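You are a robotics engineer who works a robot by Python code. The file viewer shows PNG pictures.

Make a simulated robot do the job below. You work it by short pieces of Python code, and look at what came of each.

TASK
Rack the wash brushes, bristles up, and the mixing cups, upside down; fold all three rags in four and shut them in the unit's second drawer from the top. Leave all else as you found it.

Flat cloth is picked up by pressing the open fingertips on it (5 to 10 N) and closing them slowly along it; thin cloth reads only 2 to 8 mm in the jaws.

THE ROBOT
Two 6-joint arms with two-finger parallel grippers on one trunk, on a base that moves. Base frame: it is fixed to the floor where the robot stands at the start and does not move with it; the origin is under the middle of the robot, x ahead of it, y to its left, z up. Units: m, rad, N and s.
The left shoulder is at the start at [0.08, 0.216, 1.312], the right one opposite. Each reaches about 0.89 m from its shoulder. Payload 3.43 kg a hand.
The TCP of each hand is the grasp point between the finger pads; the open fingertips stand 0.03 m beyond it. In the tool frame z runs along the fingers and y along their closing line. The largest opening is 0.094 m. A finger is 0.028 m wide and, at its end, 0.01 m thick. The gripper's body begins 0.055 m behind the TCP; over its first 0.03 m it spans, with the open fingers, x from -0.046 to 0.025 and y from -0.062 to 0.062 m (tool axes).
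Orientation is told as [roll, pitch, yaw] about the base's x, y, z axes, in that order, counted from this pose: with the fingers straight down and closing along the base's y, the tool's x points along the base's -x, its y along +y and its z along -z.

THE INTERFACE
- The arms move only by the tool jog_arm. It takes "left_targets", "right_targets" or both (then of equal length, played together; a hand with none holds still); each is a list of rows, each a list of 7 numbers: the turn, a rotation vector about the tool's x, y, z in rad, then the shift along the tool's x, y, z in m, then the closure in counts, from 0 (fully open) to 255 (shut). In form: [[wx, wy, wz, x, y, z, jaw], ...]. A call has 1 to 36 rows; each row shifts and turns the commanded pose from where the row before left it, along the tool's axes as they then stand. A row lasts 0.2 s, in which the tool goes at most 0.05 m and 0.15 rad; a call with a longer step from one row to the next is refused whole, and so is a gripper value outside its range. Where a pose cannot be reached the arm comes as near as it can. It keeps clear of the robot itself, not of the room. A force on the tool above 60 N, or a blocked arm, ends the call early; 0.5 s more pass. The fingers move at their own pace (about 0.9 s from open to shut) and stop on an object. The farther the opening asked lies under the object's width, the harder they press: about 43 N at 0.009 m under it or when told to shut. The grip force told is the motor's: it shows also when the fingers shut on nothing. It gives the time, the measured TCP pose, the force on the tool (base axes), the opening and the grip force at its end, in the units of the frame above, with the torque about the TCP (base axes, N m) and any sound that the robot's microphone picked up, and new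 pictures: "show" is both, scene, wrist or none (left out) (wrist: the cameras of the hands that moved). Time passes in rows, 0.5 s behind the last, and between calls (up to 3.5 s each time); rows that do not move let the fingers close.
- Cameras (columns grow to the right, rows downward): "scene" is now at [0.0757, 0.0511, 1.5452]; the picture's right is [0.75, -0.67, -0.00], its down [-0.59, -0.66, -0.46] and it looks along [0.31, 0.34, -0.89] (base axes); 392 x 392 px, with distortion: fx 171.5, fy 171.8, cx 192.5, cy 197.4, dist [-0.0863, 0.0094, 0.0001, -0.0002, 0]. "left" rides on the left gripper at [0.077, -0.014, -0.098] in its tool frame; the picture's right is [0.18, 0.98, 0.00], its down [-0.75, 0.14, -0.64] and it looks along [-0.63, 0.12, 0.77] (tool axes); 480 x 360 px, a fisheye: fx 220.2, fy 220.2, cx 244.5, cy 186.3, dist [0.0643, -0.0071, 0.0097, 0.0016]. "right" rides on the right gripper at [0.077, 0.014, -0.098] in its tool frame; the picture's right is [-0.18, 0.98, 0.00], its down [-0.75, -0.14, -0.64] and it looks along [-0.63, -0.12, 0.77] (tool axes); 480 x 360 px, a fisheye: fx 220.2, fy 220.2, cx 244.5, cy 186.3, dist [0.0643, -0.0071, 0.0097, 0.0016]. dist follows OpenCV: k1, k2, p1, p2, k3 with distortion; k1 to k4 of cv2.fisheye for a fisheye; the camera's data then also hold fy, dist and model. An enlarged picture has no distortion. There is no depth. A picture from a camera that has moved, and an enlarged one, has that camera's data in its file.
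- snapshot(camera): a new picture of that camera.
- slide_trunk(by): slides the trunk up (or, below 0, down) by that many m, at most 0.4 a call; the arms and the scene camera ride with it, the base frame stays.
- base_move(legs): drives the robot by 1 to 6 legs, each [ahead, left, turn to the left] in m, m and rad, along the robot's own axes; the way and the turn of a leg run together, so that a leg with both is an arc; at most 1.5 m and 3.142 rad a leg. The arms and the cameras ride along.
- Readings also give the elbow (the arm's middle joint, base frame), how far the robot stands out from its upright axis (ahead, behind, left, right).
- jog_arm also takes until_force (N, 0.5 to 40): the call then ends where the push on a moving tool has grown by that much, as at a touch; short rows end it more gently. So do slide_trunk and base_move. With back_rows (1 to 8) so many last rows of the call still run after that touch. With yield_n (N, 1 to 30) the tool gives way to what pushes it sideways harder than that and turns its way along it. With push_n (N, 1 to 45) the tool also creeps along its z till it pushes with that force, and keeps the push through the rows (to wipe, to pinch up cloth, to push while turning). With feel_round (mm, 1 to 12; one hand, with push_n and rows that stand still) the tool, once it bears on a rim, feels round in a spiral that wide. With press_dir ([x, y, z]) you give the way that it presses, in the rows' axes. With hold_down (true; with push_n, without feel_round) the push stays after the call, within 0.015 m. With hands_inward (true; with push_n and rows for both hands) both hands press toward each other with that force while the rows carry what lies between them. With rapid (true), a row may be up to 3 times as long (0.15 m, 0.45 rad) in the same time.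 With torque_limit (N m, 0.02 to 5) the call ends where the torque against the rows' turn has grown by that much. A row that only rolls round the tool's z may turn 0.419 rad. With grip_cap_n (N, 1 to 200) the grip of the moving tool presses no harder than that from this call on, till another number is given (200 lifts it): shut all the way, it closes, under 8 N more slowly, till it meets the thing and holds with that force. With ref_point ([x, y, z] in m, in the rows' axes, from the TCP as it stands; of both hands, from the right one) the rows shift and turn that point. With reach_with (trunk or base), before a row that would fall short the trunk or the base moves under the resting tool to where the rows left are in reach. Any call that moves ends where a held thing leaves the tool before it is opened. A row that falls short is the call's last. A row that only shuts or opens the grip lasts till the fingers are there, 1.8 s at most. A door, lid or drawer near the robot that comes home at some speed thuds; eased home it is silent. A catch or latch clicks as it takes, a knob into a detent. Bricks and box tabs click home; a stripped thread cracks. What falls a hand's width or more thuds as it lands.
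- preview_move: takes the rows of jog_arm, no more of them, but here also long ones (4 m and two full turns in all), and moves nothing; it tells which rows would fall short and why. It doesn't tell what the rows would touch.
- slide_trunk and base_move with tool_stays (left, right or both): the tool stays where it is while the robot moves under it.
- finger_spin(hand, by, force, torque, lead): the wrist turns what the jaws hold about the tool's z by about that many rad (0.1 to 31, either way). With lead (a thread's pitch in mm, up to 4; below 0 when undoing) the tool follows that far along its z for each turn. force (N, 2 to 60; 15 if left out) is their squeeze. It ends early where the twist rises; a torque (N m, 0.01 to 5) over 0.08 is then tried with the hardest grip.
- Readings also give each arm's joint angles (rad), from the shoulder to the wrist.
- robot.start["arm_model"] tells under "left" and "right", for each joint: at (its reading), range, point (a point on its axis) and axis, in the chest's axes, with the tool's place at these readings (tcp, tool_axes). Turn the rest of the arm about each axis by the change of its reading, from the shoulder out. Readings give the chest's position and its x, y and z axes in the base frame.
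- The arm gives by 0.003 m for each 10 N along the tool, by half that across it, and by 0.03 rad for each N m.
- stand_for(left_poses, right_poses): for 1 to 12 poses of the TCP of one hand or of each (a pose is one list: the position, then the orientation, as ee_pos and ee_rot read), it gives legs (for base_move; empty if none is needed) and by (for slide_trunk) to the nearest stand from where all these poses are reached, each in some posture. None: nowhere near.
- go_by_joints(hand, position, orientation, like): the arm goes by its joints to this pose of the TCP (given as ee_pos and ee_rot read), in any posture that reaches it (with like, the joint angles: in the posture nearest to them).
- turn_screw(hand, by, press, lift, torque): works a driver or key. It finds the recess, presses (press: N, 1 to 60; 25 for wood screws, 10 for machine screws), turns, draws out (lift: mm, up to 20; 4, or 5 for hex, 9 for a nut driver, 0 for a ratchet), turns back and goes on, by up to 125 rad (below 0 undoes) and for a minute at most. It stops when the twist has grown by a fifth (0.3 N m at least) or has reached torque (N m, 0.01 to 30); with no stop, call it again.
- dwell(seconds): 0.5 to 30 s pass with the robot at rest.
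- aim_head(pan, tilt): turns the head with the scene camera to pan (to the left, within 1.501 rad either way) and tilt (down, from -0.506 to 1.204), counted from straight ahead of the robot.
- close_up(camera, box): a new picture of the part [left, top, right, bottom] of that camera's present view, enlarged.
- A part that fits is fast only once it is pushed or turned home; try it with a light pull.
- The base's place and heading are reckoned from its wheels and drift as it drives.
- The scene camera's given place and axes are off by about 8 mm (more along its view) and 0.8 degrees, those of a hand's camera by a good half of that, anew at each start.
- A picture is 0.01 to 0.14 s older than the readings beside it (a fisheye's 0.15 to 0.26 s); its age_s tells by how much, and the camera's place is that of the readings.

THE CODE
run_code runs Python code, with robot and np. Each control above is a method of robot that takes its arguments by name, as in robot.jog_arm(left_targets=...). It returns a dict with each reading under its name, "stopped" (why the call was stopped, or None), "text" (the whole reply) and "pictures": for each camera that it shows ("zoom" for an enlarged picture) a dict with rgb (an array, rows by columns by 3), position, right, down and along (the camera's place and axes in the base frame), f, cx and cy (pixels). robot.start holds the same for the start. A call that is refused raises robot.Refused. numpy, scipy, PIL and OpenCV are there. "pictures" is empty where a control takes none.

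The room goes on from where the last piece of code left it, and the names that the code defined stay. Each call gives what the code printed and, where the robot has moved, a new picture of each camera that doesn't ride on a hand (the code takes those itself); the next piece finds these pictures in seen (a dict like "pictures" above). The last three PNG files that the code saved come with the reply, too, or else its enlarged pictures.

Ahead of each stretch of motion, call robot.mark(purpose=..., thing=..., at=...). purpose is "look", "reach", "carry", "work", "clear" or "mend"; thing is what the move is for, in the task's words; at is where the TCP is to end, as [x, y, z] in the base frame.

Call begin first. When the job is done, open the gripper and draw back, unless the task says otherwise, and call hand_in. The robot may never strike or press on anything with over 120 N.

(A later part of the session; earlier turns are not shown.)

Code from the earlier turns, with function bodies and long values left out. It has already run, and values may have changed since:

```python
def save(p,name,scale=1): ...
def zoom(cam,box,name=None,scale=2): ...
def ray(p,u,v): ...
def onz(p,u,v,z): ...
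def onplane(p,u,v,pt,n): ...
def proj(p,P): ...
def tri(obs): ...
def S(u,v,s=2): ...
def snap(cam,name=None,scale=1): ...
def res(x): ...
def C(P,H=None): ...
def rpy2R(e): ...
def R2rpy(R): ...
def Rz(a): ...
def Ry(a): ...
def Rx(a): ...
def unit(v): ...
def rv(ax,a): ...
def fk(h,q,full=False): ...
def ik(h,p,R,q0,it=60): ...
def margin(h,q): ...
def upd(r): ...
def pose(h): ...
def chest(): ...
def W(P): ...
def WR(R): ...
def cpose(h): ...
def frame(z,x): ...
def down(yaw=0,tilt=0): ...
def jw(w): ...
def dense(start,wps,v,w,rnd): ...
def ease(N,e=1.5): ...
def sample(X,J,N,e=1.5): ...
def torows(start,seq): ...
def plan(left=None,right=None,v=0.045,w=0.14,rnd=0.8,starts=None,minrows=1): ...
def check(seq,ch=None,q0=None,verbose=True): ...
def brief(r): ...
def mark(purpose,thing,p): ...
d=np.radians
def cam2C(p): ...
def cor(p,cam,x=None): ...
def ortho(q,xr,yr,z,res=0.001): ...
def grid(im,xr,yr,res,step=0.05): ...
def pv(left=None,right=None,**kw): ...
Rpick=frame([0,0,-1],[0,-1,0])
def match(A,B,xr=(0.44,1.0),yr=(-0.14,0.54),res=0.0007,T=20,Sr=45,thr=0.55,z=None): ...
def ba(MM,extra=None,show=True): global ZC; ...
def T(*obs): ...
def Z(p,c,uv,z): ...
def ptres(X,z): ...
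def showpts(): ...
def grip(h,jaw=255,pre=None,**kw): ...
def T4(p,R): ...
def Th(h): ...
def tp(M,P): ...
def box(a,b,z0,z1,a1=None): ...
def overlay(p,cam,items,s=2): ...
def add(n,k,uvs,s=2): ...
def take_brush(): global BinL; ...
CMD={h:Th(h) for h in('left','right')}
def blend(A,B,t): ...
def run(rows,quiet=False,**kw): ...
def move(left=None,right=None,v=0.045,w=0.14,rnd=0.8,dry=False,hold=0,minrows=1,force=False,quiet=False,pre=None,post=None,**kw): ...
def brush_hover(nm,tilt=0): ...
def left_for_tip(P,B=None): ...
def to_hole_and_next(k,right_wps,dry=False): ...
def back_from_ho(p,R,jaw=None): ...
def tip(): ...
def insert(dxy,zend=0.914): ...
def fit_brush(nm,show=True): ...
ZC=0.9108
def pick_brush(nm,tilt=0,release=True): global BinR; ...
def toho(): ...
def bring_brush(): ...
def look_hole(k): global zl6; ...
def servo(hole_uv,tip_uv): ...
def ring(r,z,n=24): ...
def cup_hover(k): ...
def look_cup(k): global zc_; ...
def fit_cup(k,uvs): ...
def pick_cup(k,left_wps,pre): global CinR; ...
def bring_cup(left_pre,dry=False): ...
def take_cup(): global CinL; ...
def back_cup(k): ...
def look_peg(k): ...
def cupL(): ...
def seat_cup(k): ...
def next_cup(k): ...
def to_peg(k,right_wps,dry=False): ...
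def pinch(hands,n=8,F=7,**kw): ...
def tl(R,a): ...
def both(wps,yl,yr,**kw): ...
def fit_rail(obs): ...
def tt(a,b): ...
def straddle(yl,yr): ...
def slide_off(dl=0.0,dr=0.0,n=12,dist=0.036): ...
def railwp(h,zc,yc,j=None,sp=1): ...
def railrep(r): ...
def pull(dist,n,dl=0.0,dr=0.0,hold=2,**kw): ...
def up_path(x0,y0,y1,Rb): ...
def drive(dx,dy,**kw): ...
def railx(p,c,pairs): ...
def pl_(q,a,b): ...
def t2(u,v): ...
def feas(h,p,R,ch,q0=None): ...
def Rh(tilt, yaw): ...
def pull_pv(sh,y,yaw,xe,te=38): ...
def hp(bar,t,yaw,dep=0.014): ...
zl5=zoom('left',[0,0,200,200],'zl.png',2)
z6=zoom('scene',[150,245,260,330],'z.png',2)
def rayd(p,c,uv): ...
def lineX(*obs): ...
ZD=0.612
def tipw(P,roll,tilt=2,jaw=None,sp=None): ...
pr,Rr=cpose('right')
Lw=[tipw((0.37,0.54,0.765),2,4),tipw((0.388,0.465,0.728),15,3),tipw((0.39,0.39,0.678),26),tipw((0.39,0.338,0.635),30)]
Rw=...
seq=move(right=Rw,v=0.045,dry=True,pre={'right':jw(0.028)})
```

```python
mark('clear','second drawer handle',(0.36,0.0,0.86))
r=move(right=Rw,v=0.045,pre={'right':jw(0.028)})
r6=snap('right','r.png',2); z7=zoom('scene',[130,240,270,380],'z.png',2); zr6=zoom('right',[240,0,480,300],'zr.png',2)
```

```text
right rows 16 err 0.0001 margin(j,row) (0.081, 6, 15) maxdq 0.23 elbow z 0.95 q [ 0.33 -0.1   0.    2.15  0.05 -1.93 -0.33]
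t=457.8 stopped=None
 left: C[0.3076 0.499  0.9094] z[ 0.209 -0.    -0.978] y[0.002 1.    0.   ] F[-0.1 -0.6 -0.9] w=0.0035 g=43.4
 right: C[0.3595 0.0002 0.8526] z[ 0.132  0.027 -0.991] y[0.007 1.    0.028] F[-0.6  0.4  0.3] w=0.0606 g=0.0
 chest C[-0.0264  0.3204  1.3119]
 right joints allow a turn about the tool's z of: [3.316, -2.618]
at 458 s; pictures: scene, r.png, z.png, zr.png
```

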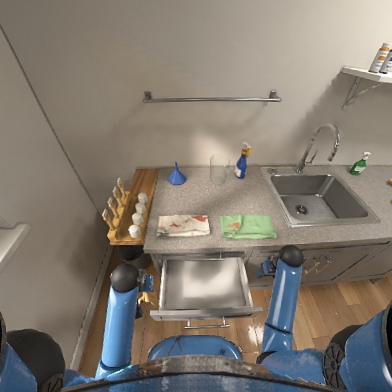

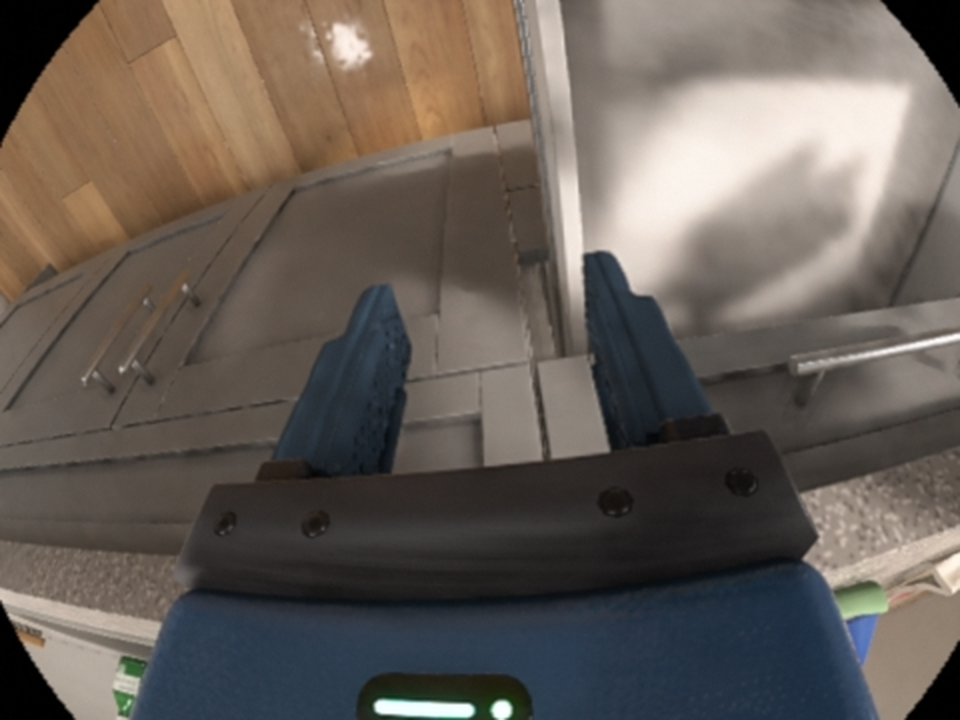

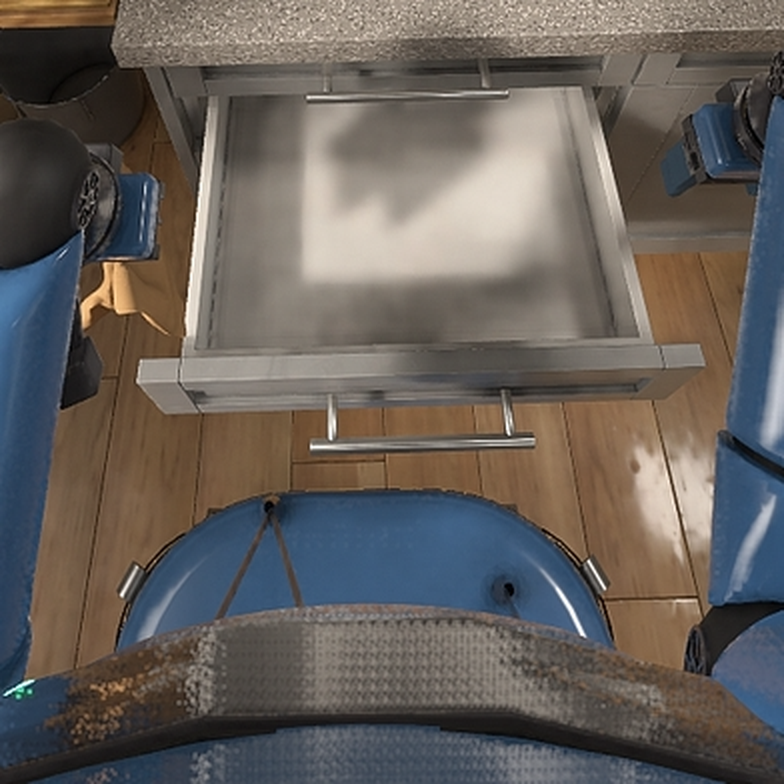

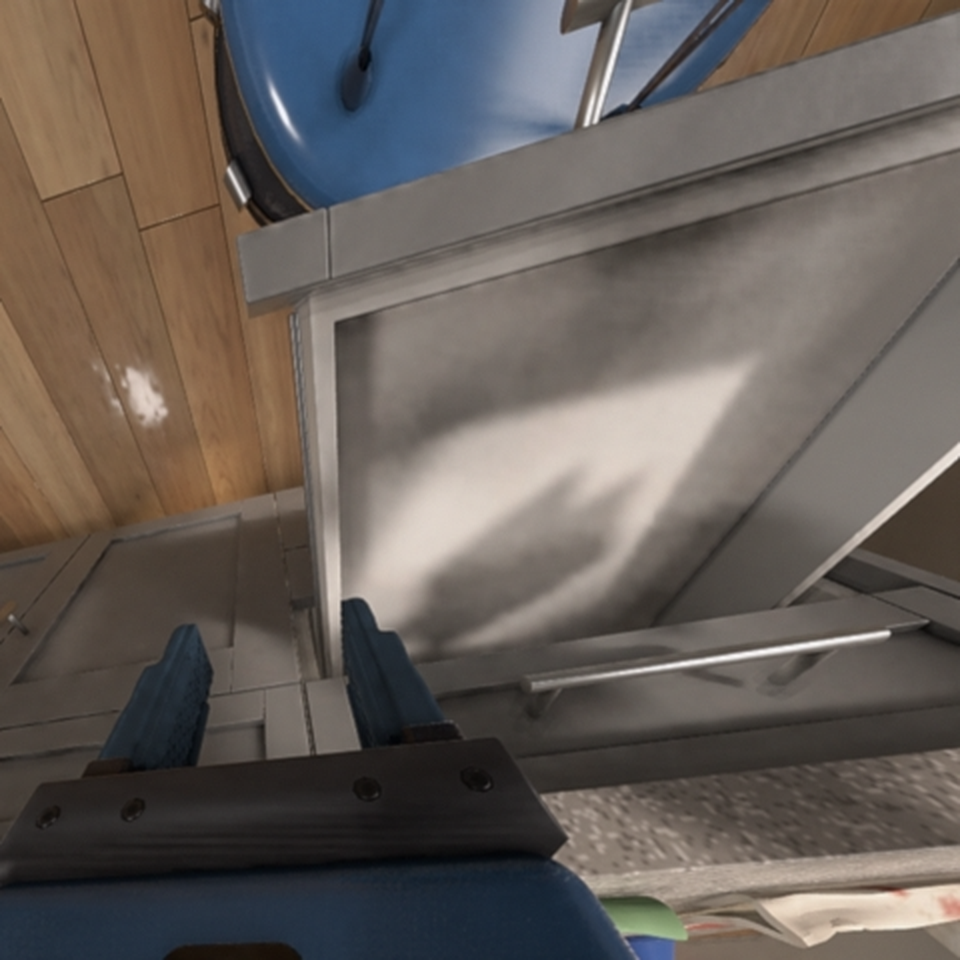

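```python
CMD['left']=Th('left')
mark('carry','orange rag, into the second drawer',Lw[-1][0])
r=move(left=Lw[:3],v=0.025)
l7=snap('left','l.png',2); z7=zoom('scene',[130,240,230,340],'z.png',2); zr7=zoom('right',[340,0,480,200],'zr.png',2)
```

```text
left rows 15 err 0.0000 margin(j,row) (0.038, 6, 0) maxdq 0.12 elbow z 0.95 q [-0.63  0.17  0.    1.29 -0.38 -1.71  0.64]
t=461.1 stopped=None
 left: C[0.3894 0.3759 0.7057] z[ 0.037  0.438 -0.898] y[0.001 0.899 0.438] F[ 0.1 -0.  -0.3] w=0.0032 g=42.8
 right: C[0.3595 0.0002 0.8525] z[ 0.131  0.029 -0.991] y[0.006 1.    0.03 ] F[-0.3 -0.8  0.2] w=0.058 g=0.0
 chest C[-0.0265  0.3203  1.3119]
 left joints allow a turn about the tool's z of: [3.491, -2.269]
at 461 s; pictures: scene, l.png, z.png, zr.png
```

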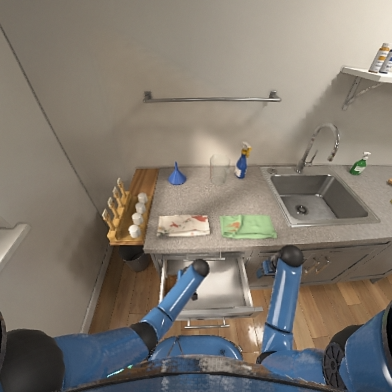

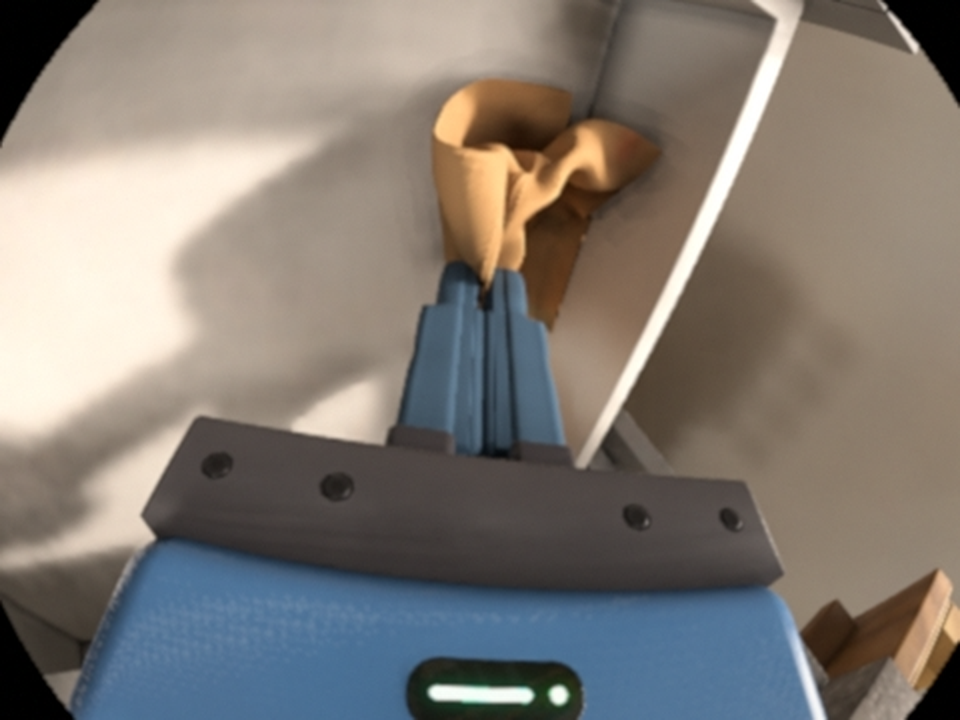

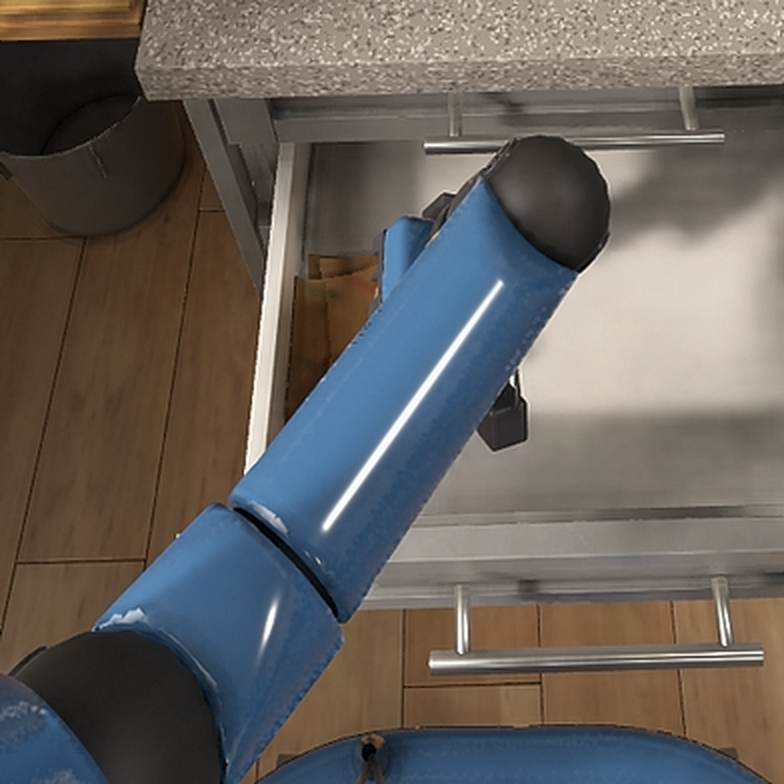

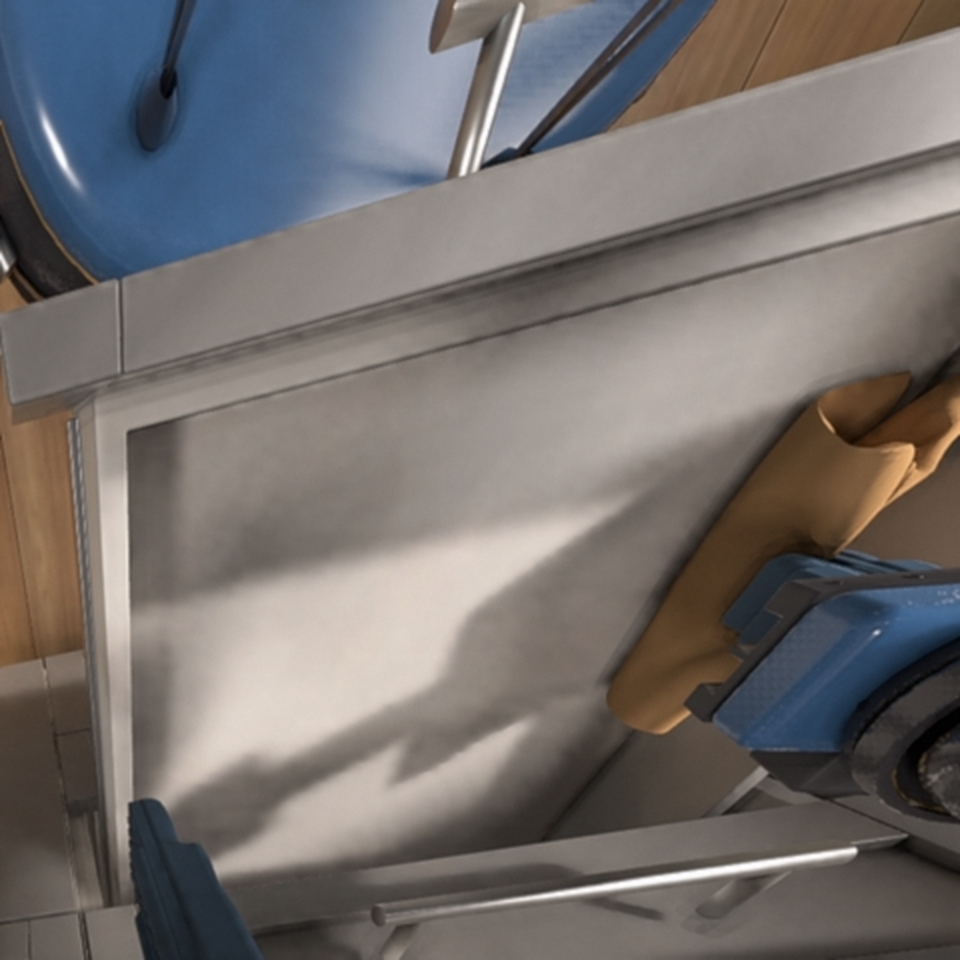

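```python
L2=[tipw((0.39,0.35,0.655),29,3),tipw((0.39,0.325,0.628),31,3)]
r=move(left=L2,v=0.02)
l8=snap('left','l.png',2); z8=zoom('scene',[130,240,230,340],'z.png',2); zl8=zoom('left',[170,0,370,200],'zl.png',2)
```

```text
left rows 6 err 0.0001 margin(j,row) (0.308, 6, 0) maxdq 0.17 elbow z 0.96 q [-0.78  0.45  0.    0.67 -0.41 -1.49  0.9 ]
t=463.0 stopped=None
 left: C[0.3884 0.3103 0.6533] z[ 0.054  0.513 -0.857] y[0.003 0.858 0.514] F[-0.3  0.2  1.9] w=0.0032 g=43.2
 right: C[0.3593 0.0003 0.8527] z[ 0.131  0.029 -0.991] y[0.006 1.    0.03 ] F[-0.  -0.6 -0.6] w=0.058 g=0.2
 chest C[-0.0268  0.3205  1.3119]
 left joints allow a turn about the tool's z of: [3.84, -2.094]
at 463 s; pictures: scene, l.png, z.png, zl.png
```

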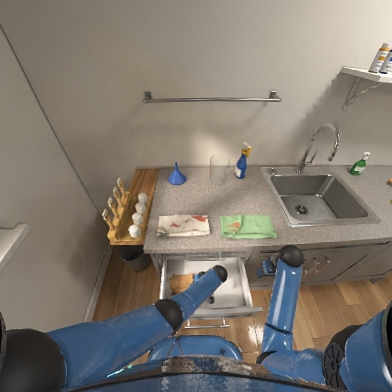

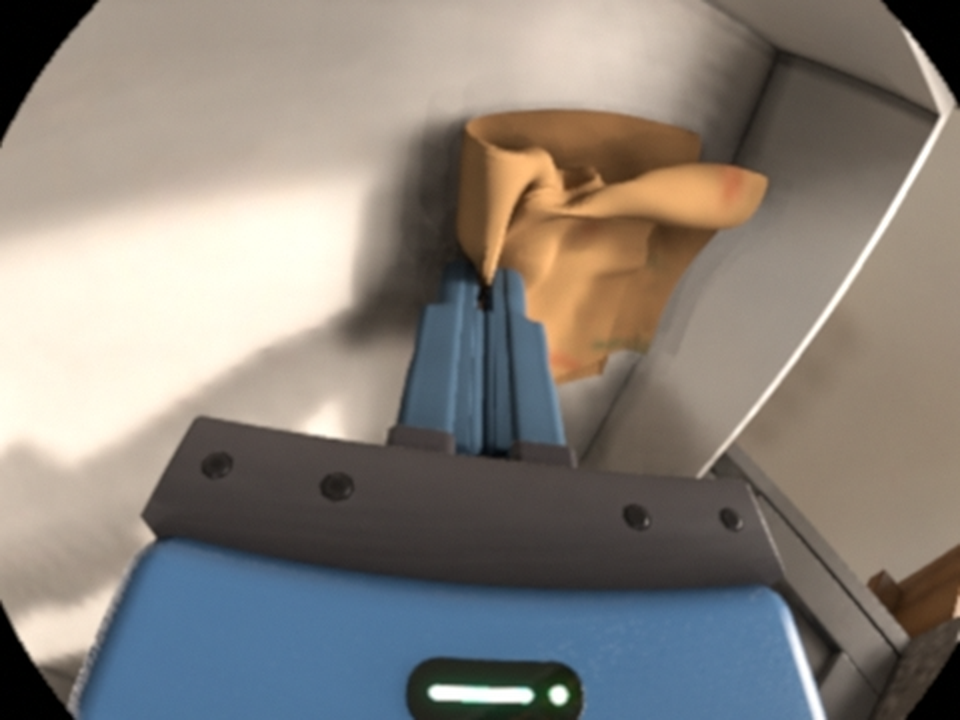

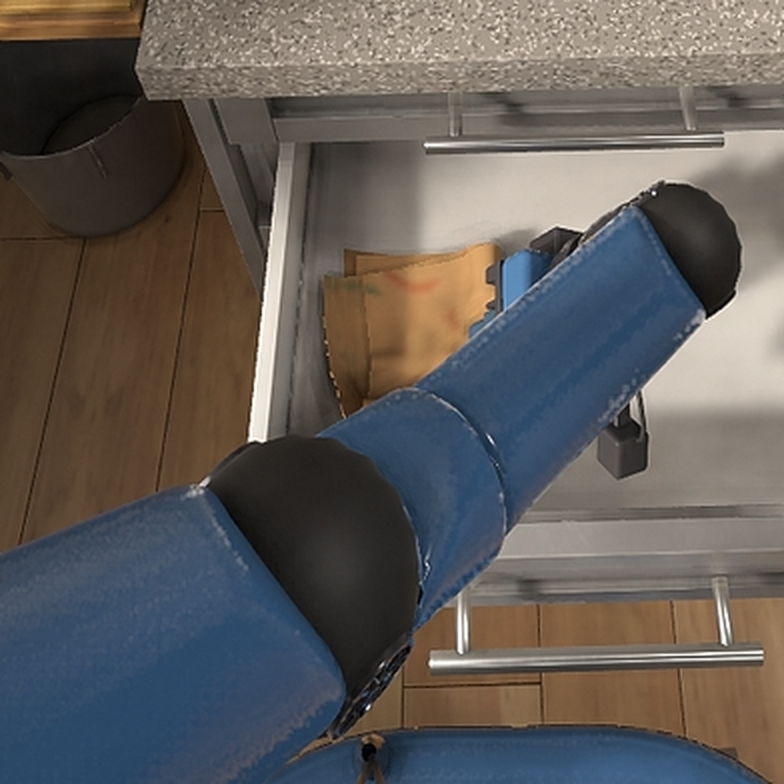

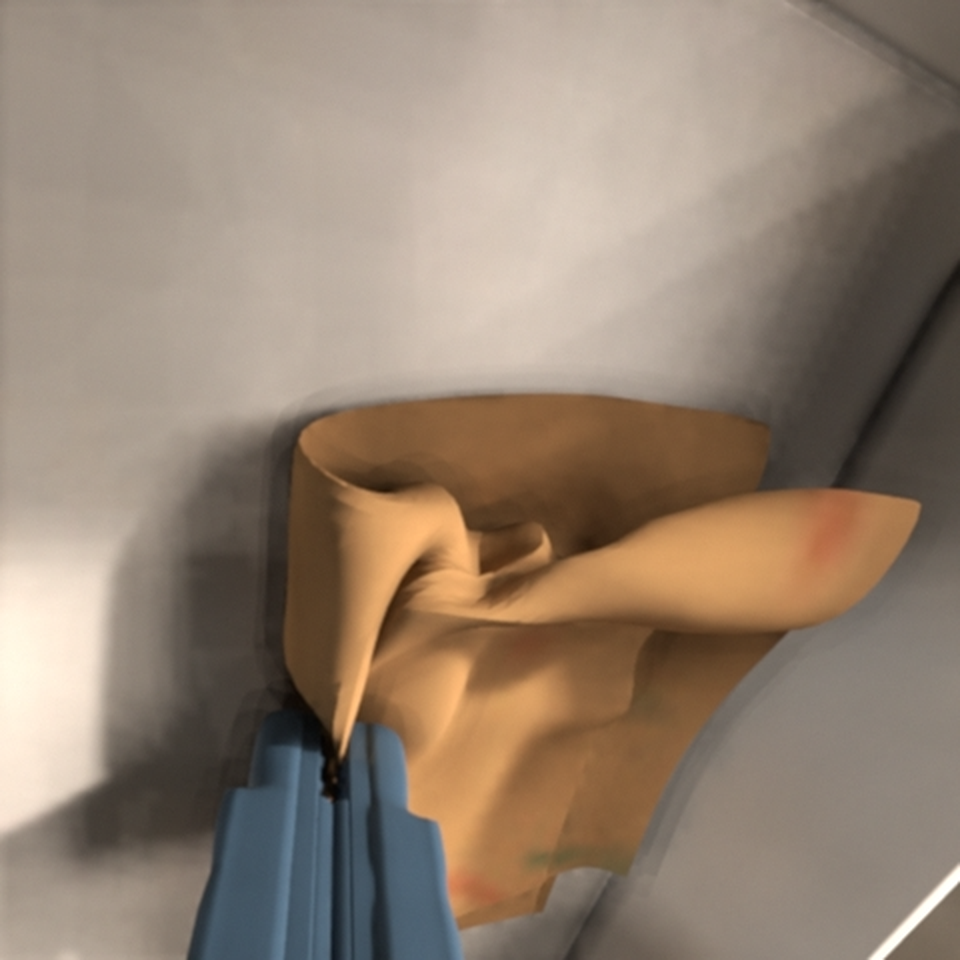

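```python
pl,Rl=cpose('left')
mark('clear','orange rag',(0.38,0.30,0.79))
r=move(left=[(pl-0.03*Rl[:,2]+[0,-0.004,0],Rl,None,0.5),((0.38,0.30,0.79),Rx(d(10))@down(0,d(4)),jw(0.045))],v=0.04,pre={'left':jw(0.022)})
l9=snap('left','l.png',2); z9=zoom('scene',[130,240,230,340],'z.png',2); zl9=zoom('left',[190,20,390,220],'zl.png',2)
```

```text
left rows 6 err 0.0001 margin(j,row) (0.163, 6, 5) maxdq 0.25 elbow z 0.96 q [-0.7   0.15  0.    1.63 -0.18 -1.84  0.67]
t=465.2 stopped=None
 left: C[0.3783 0.2997 0.7885] z[ 0.069  0.169 -0.983] y[-0.001  0.985  0.17 ] F[ 0.4  0.7 -0.3] w=0.045 g=0.1
 right: C[0.3593 0.0006 0.8527] z[ 0.131  0.029 -0.991] y[0.006 1.    0.03 ] F[ 0.6 -1.  -0.3] w=0.058 g=0.1
 chest C[-0.0265  0.3204  1.3119]
 left joints allow a turn about the tool's z of: [3.665, -2.269]
at 465 s; pictures: scene, l.png, z.png, zl.png
```

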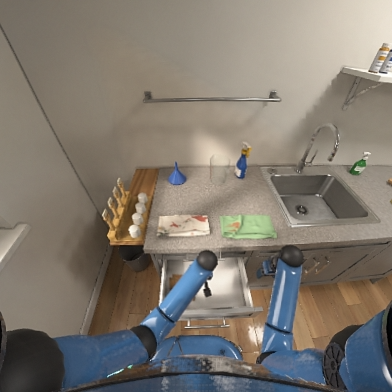

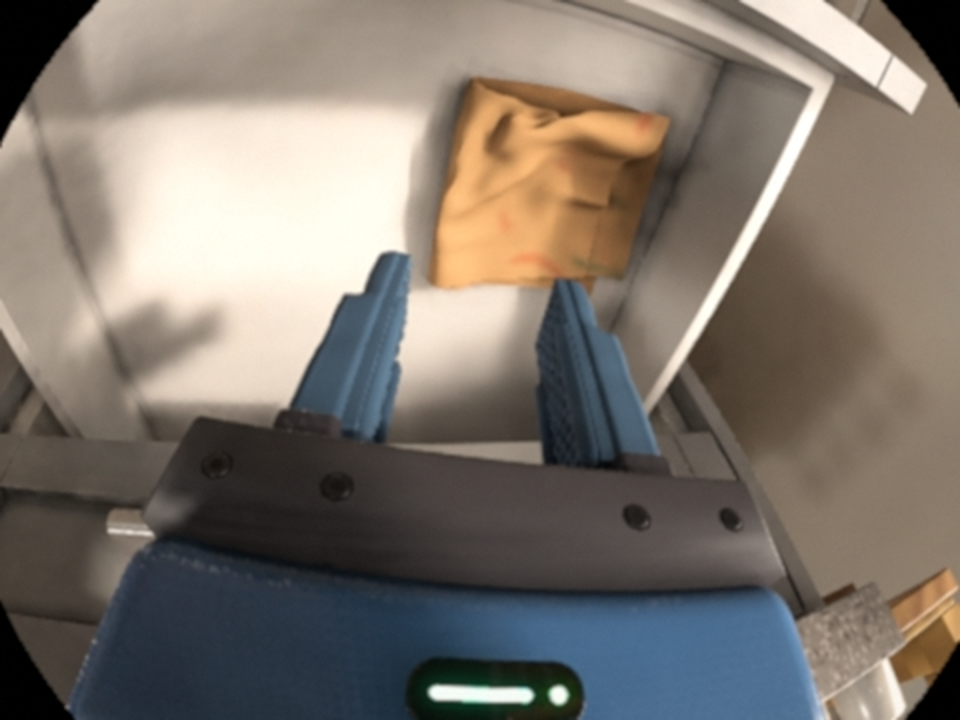

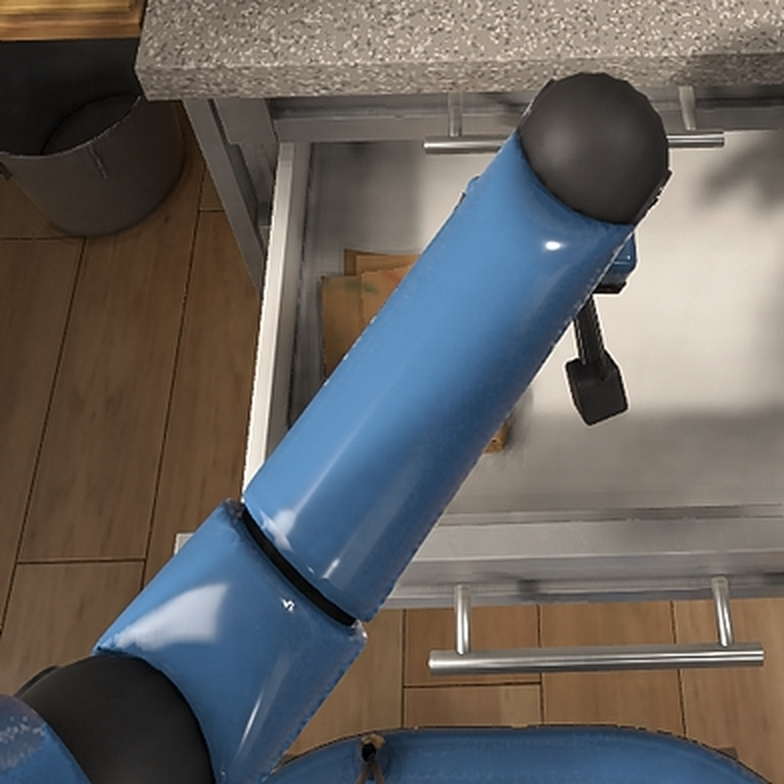

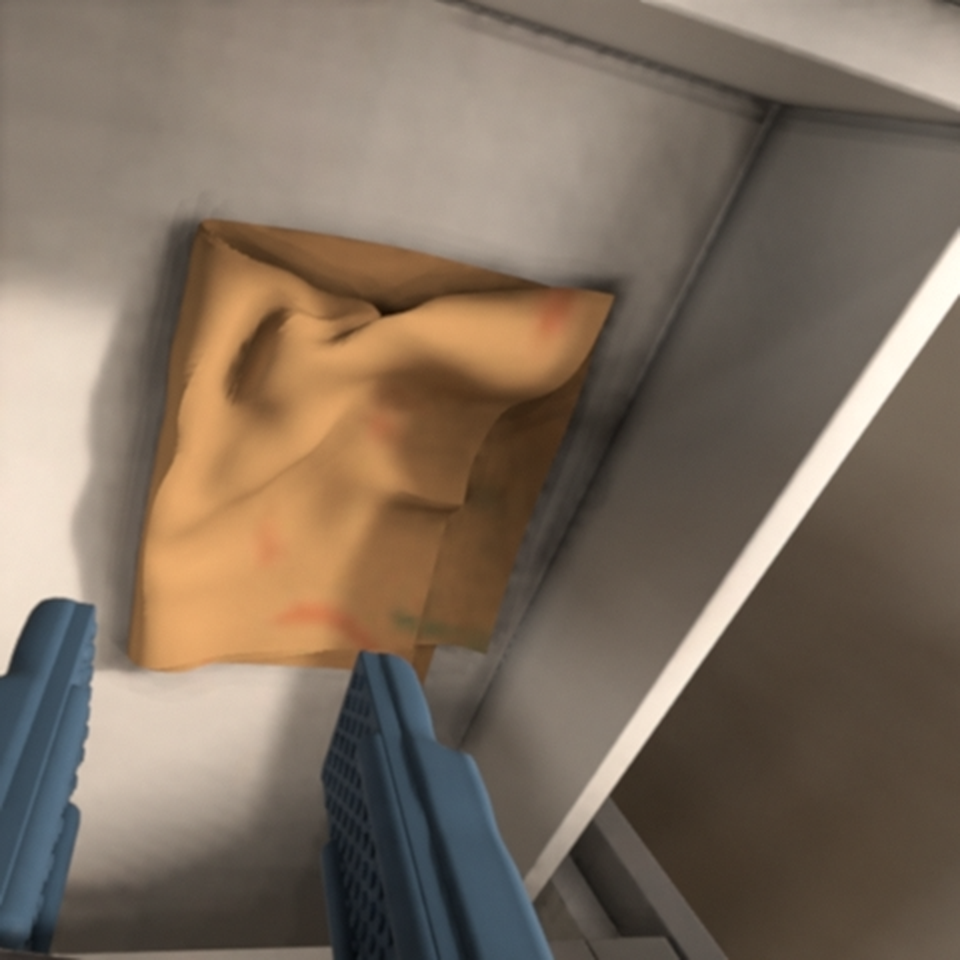

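```python
print([np.round(Z(zl9,'left',uv,ZD+0.008),3) for uv in [(205,222),(613,295),(487,652),(133,662)]])
zr9=zoom('right',[390,40,480,130],'zr.png',2)
zc9=zoom('scene',[150,195,285,260],'z.png',2)
im=ortho(cor(zl9,'left'),(0.28,0.52),(0.27,0.50),ZD+0.01,0.0004)
from PIL import Image
Image.fromarray(im).save('o.png')
```

```text
[array([0.326, 0.311, 0.62 ]), array([0.323, 0.435, 0.62 ]), array([0.446, 0.449, 0.62 ]), array([0.463, 0.306, 0.62 ])]
at 465 s; pictures: zr.png, z.png, o.png
```

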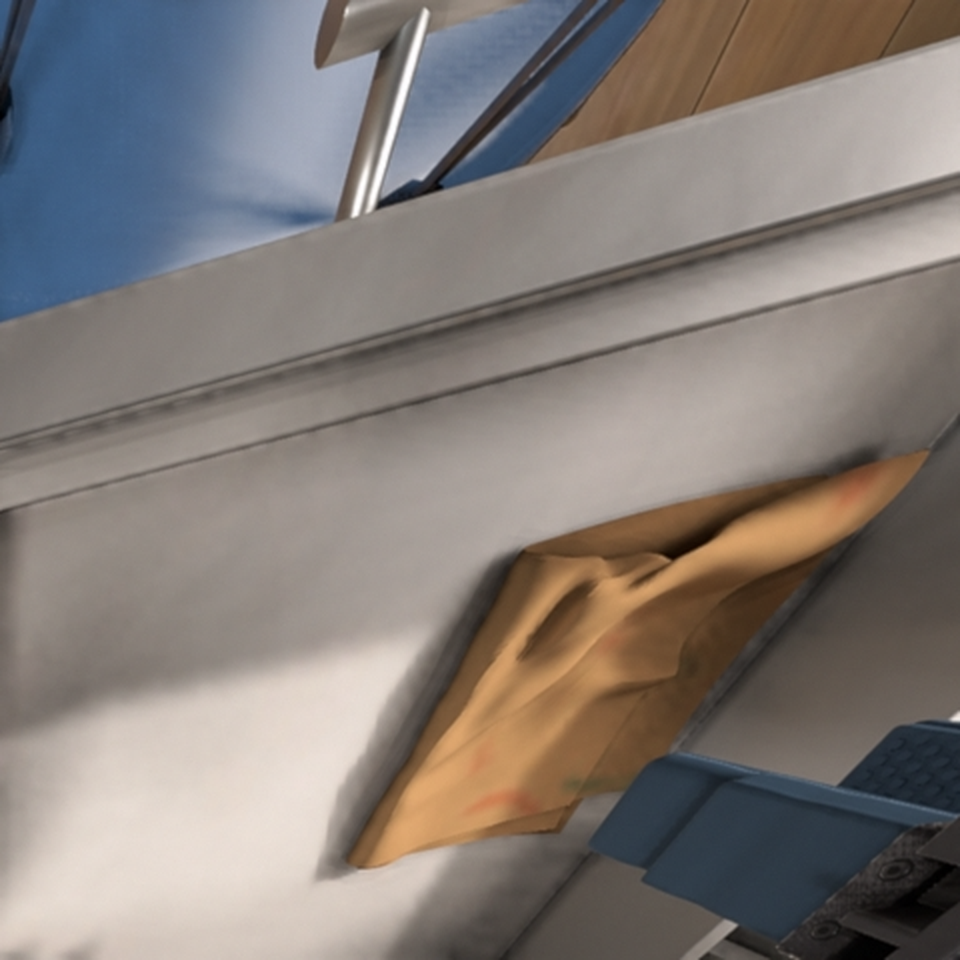

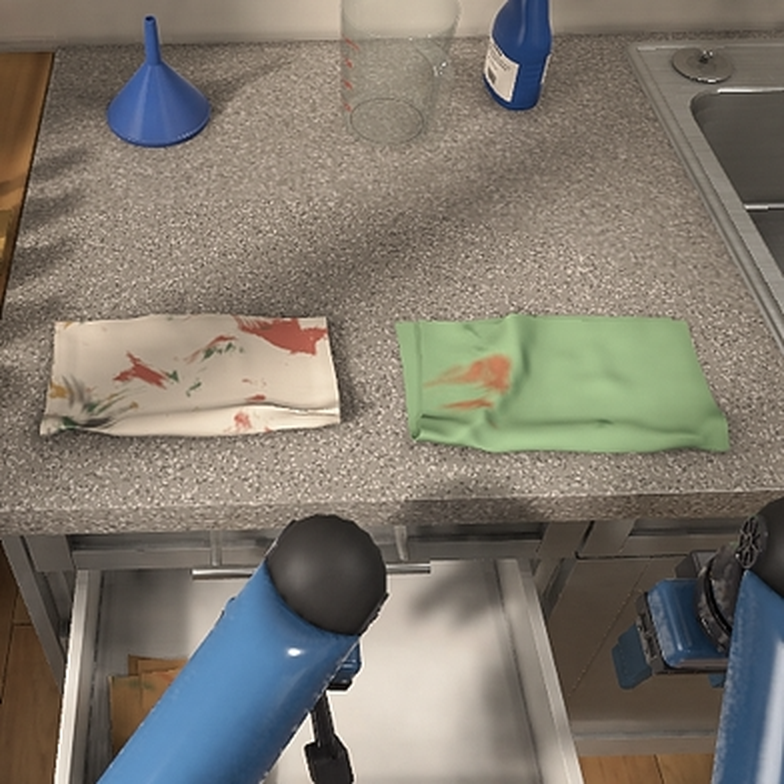

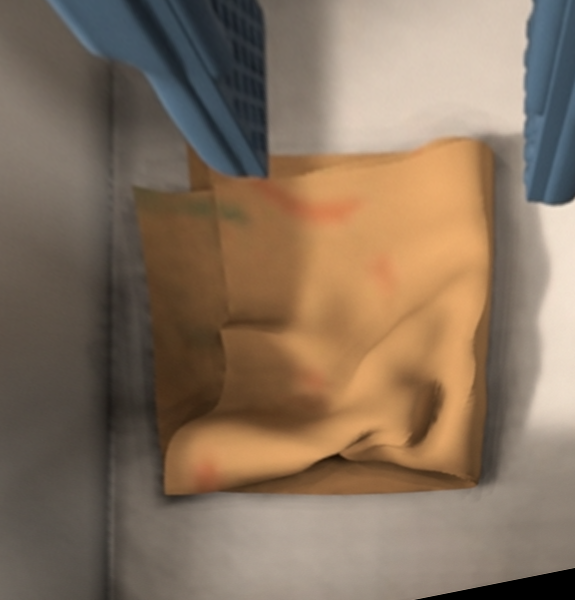

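```python
print('near-right',T((zl9,'left',(207,226)),(zr9,'right',(524,551))))
print('upper near-left corner',T((zl9,'left',(613,295)),(zr9,'right',(930,451))))
print('wrinkle',T((zl9,'left',(381,315)),(zr9,'right',(671,559))))
print('red spot',T((zl9,'left',(556,312)),(zr9,'right',(855,490))))
print('edge kink',T((zl9,'left',(463,504)),(zr9,'right',(677,675))))
print('far-right',T((zl9,'left',(150,668)),(zr9,'right',(362,867))))
print('red mid',T((zl9,'left',(383,425)),(zr9,'right',(612,643))))
print('white',[np.round(Z(zc9,'scene',uv,ZC+0.004),3) for uv in [(55,321),(327,317),(340,424),(41,434)]])
print('green',[np.round(Z(zc9,'scene',uv,ZC+0.004),3) for uv in [(396,322),(414,322),(686,321),(727,450),(412,440)]])
im=ortho(cor(zc9,'scene'),(0.46,0.70),(-0.12,0.52),ZC+0.005,0.0006)
Image.fromarray(im).save('o.png')
```

```text
near-right (array([0.3274, 0.3111, 0.6221]), array([0.7, 0.7]))
upper near-left corner (array([0.321 , 0.416 , 0.6495]), array([1.5, 1.5]))
wrinkle (array([0.3374, 0.3582, 0.6394]), array([1.7, 1.7]))
red spot (array([0.3277, 0.4039, 0.6463]), array([1.6, 1.6]))
edge kink (array([0.3853, 0.4062, 0.6333]), array([1.2, 1.2]))
far-right (array([0.4615, 0.3113, 0.6255]), array([0.3, 0.3]))
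red mid (array([0.3682, 0.3742, 0.6244]), array([1.5, 1.5]))
white [array([0.641, 0.478, 0.915]), array([0.638, 0.237, 0.915]), array([0.527, 0.237, 0.915]), array([0.525, 0.476, 0.915])]
green [array([0.63 , 0.177, 0.915]), array([0.63 , 0.161, 0.915]), array([ 0.623, -0.078,  0.915]), array([ 0.493, -0.063,  0.915]), array([0.51 , 0.182, 0.915])]
at 465 s; pictures: o.png
```

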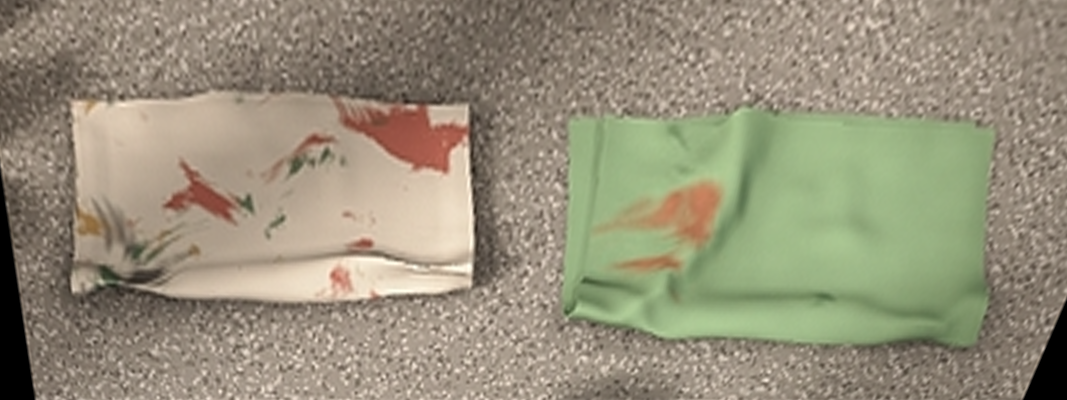

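```python
Rp=down(0,d(-7))
Pp=np.array([0.338,0.385,ZD+0.009])
mark('work','orange rag, press the fold flat',Pp-0.03*Rp[:,2])
r=move(left=[((0.35,0.372,0.72),Rp,jw(0.03)),(Pp+[0,0,0.002]-0.03*Rp[:,2],Rp,None,0.6)],v=0.04,hold=2)
lp=snap('left','l.png',2); zp=zoom('right',[390,40,480,130],'zr.png',2)
```

```text
left rows 7 err 0.0000 margin(j,row) (0.184, 6, 0) maxdq 0.09 elbow z 0.95 q [-0.43  0.    0.    1.39  0.05 -1.5   0.44]
t=467.1 stopped=None
 left: C[0.3413 0.3849 0.6535] z[-0.123  0.002 -0.992] y[0.    1.    0.002] F[-0.3  0.3  0.3] w=0.0294 g=0.3
 right: C[0.3592 0.0006 0.8527] z[ 0.131  0.029 -0.991] y[0.006 1.    0.03 ] F[-0.2  0.5  0.4] w=0.058 g=0.1
 chest C[-0.0265  0.3204  1.3119]
 left_mean force: [0.2, -0.24, 0.53]
 right_mean force: [0.03, 0.13, 0.01]
 left joints allow a turn about the tool's z of: [3.316, -2.443]
at 467 s; pictures: scene, l.png, zr.png
```

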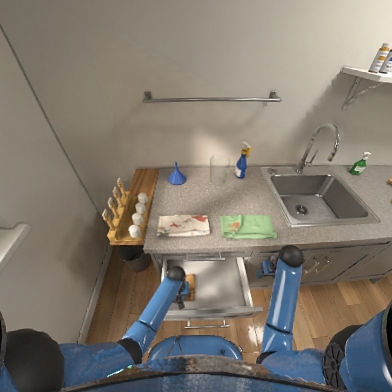

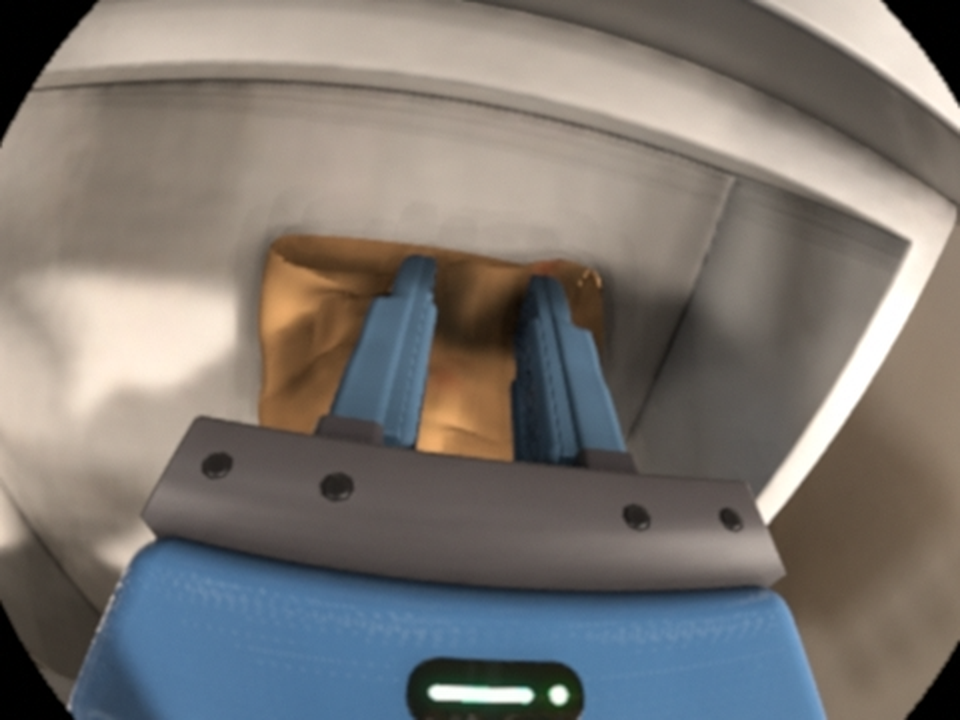

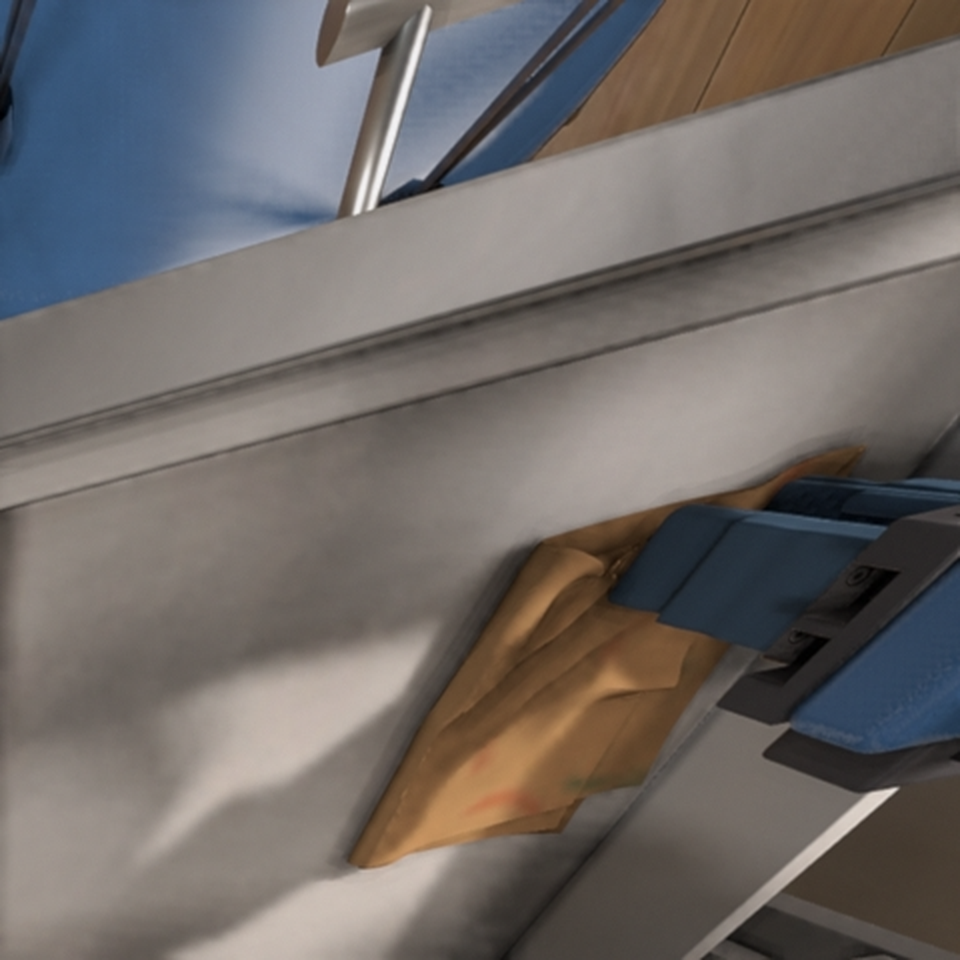

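```python
pl,Rl=cpose('left')
r=move(left=[(pl+[0,0,-0.0055],Rl)],v=0.006,hold=2,quiet=True); print(r['left_mean force'],cpose('left')[0])
mark('clear','orange rag',(0.365,0.36,0.85))
r=move(left=[((0.345,0.382,0.70),Rl,None,0.7),((0.365,0.36,0.85),down(0,d(8)),jw(0.058))],v=0.045)
l10=snap('left','l.png',2); zl10=zoom('left',[160,20,360,220],'zl.png',2); zr10=zoom('right',[390,40,480,130],'zr.png',2)
```

```text
[-1.12, 0.95, 8.01] [0.343  0.3851 0.6512]
left rows 7 err 0.0000 margin(j,row) (0.108, 6, 6) maxdq 0.13 elbow z 0.95 q [-0.54 -0.03  0.    2.04 -0.08 -1.9   0.53]
t=470.1 stopped=None
 left: C[0.3664 0.3599 0.8483] z[ 0.14   0.001 -0.99 ] y[0.004 1.    0.002] F[-0.1  0.   0.2] w=0.0585 g=0.0
 right: C[ 0.359  -0.0013  0.8549] z[ 0.131  0.029 -0.991] y[0.006 1.    0.03 ] F[ 0.5  0.9 -0.4] w=0.058 g=0.0
 chest C[-0.0258  0.3201  1.3128]
 left joints allow a turn about the tool's z of: [3.491, -2.443]
at 470 s; pictures: scene, l.png, zl.png, zr.png
```

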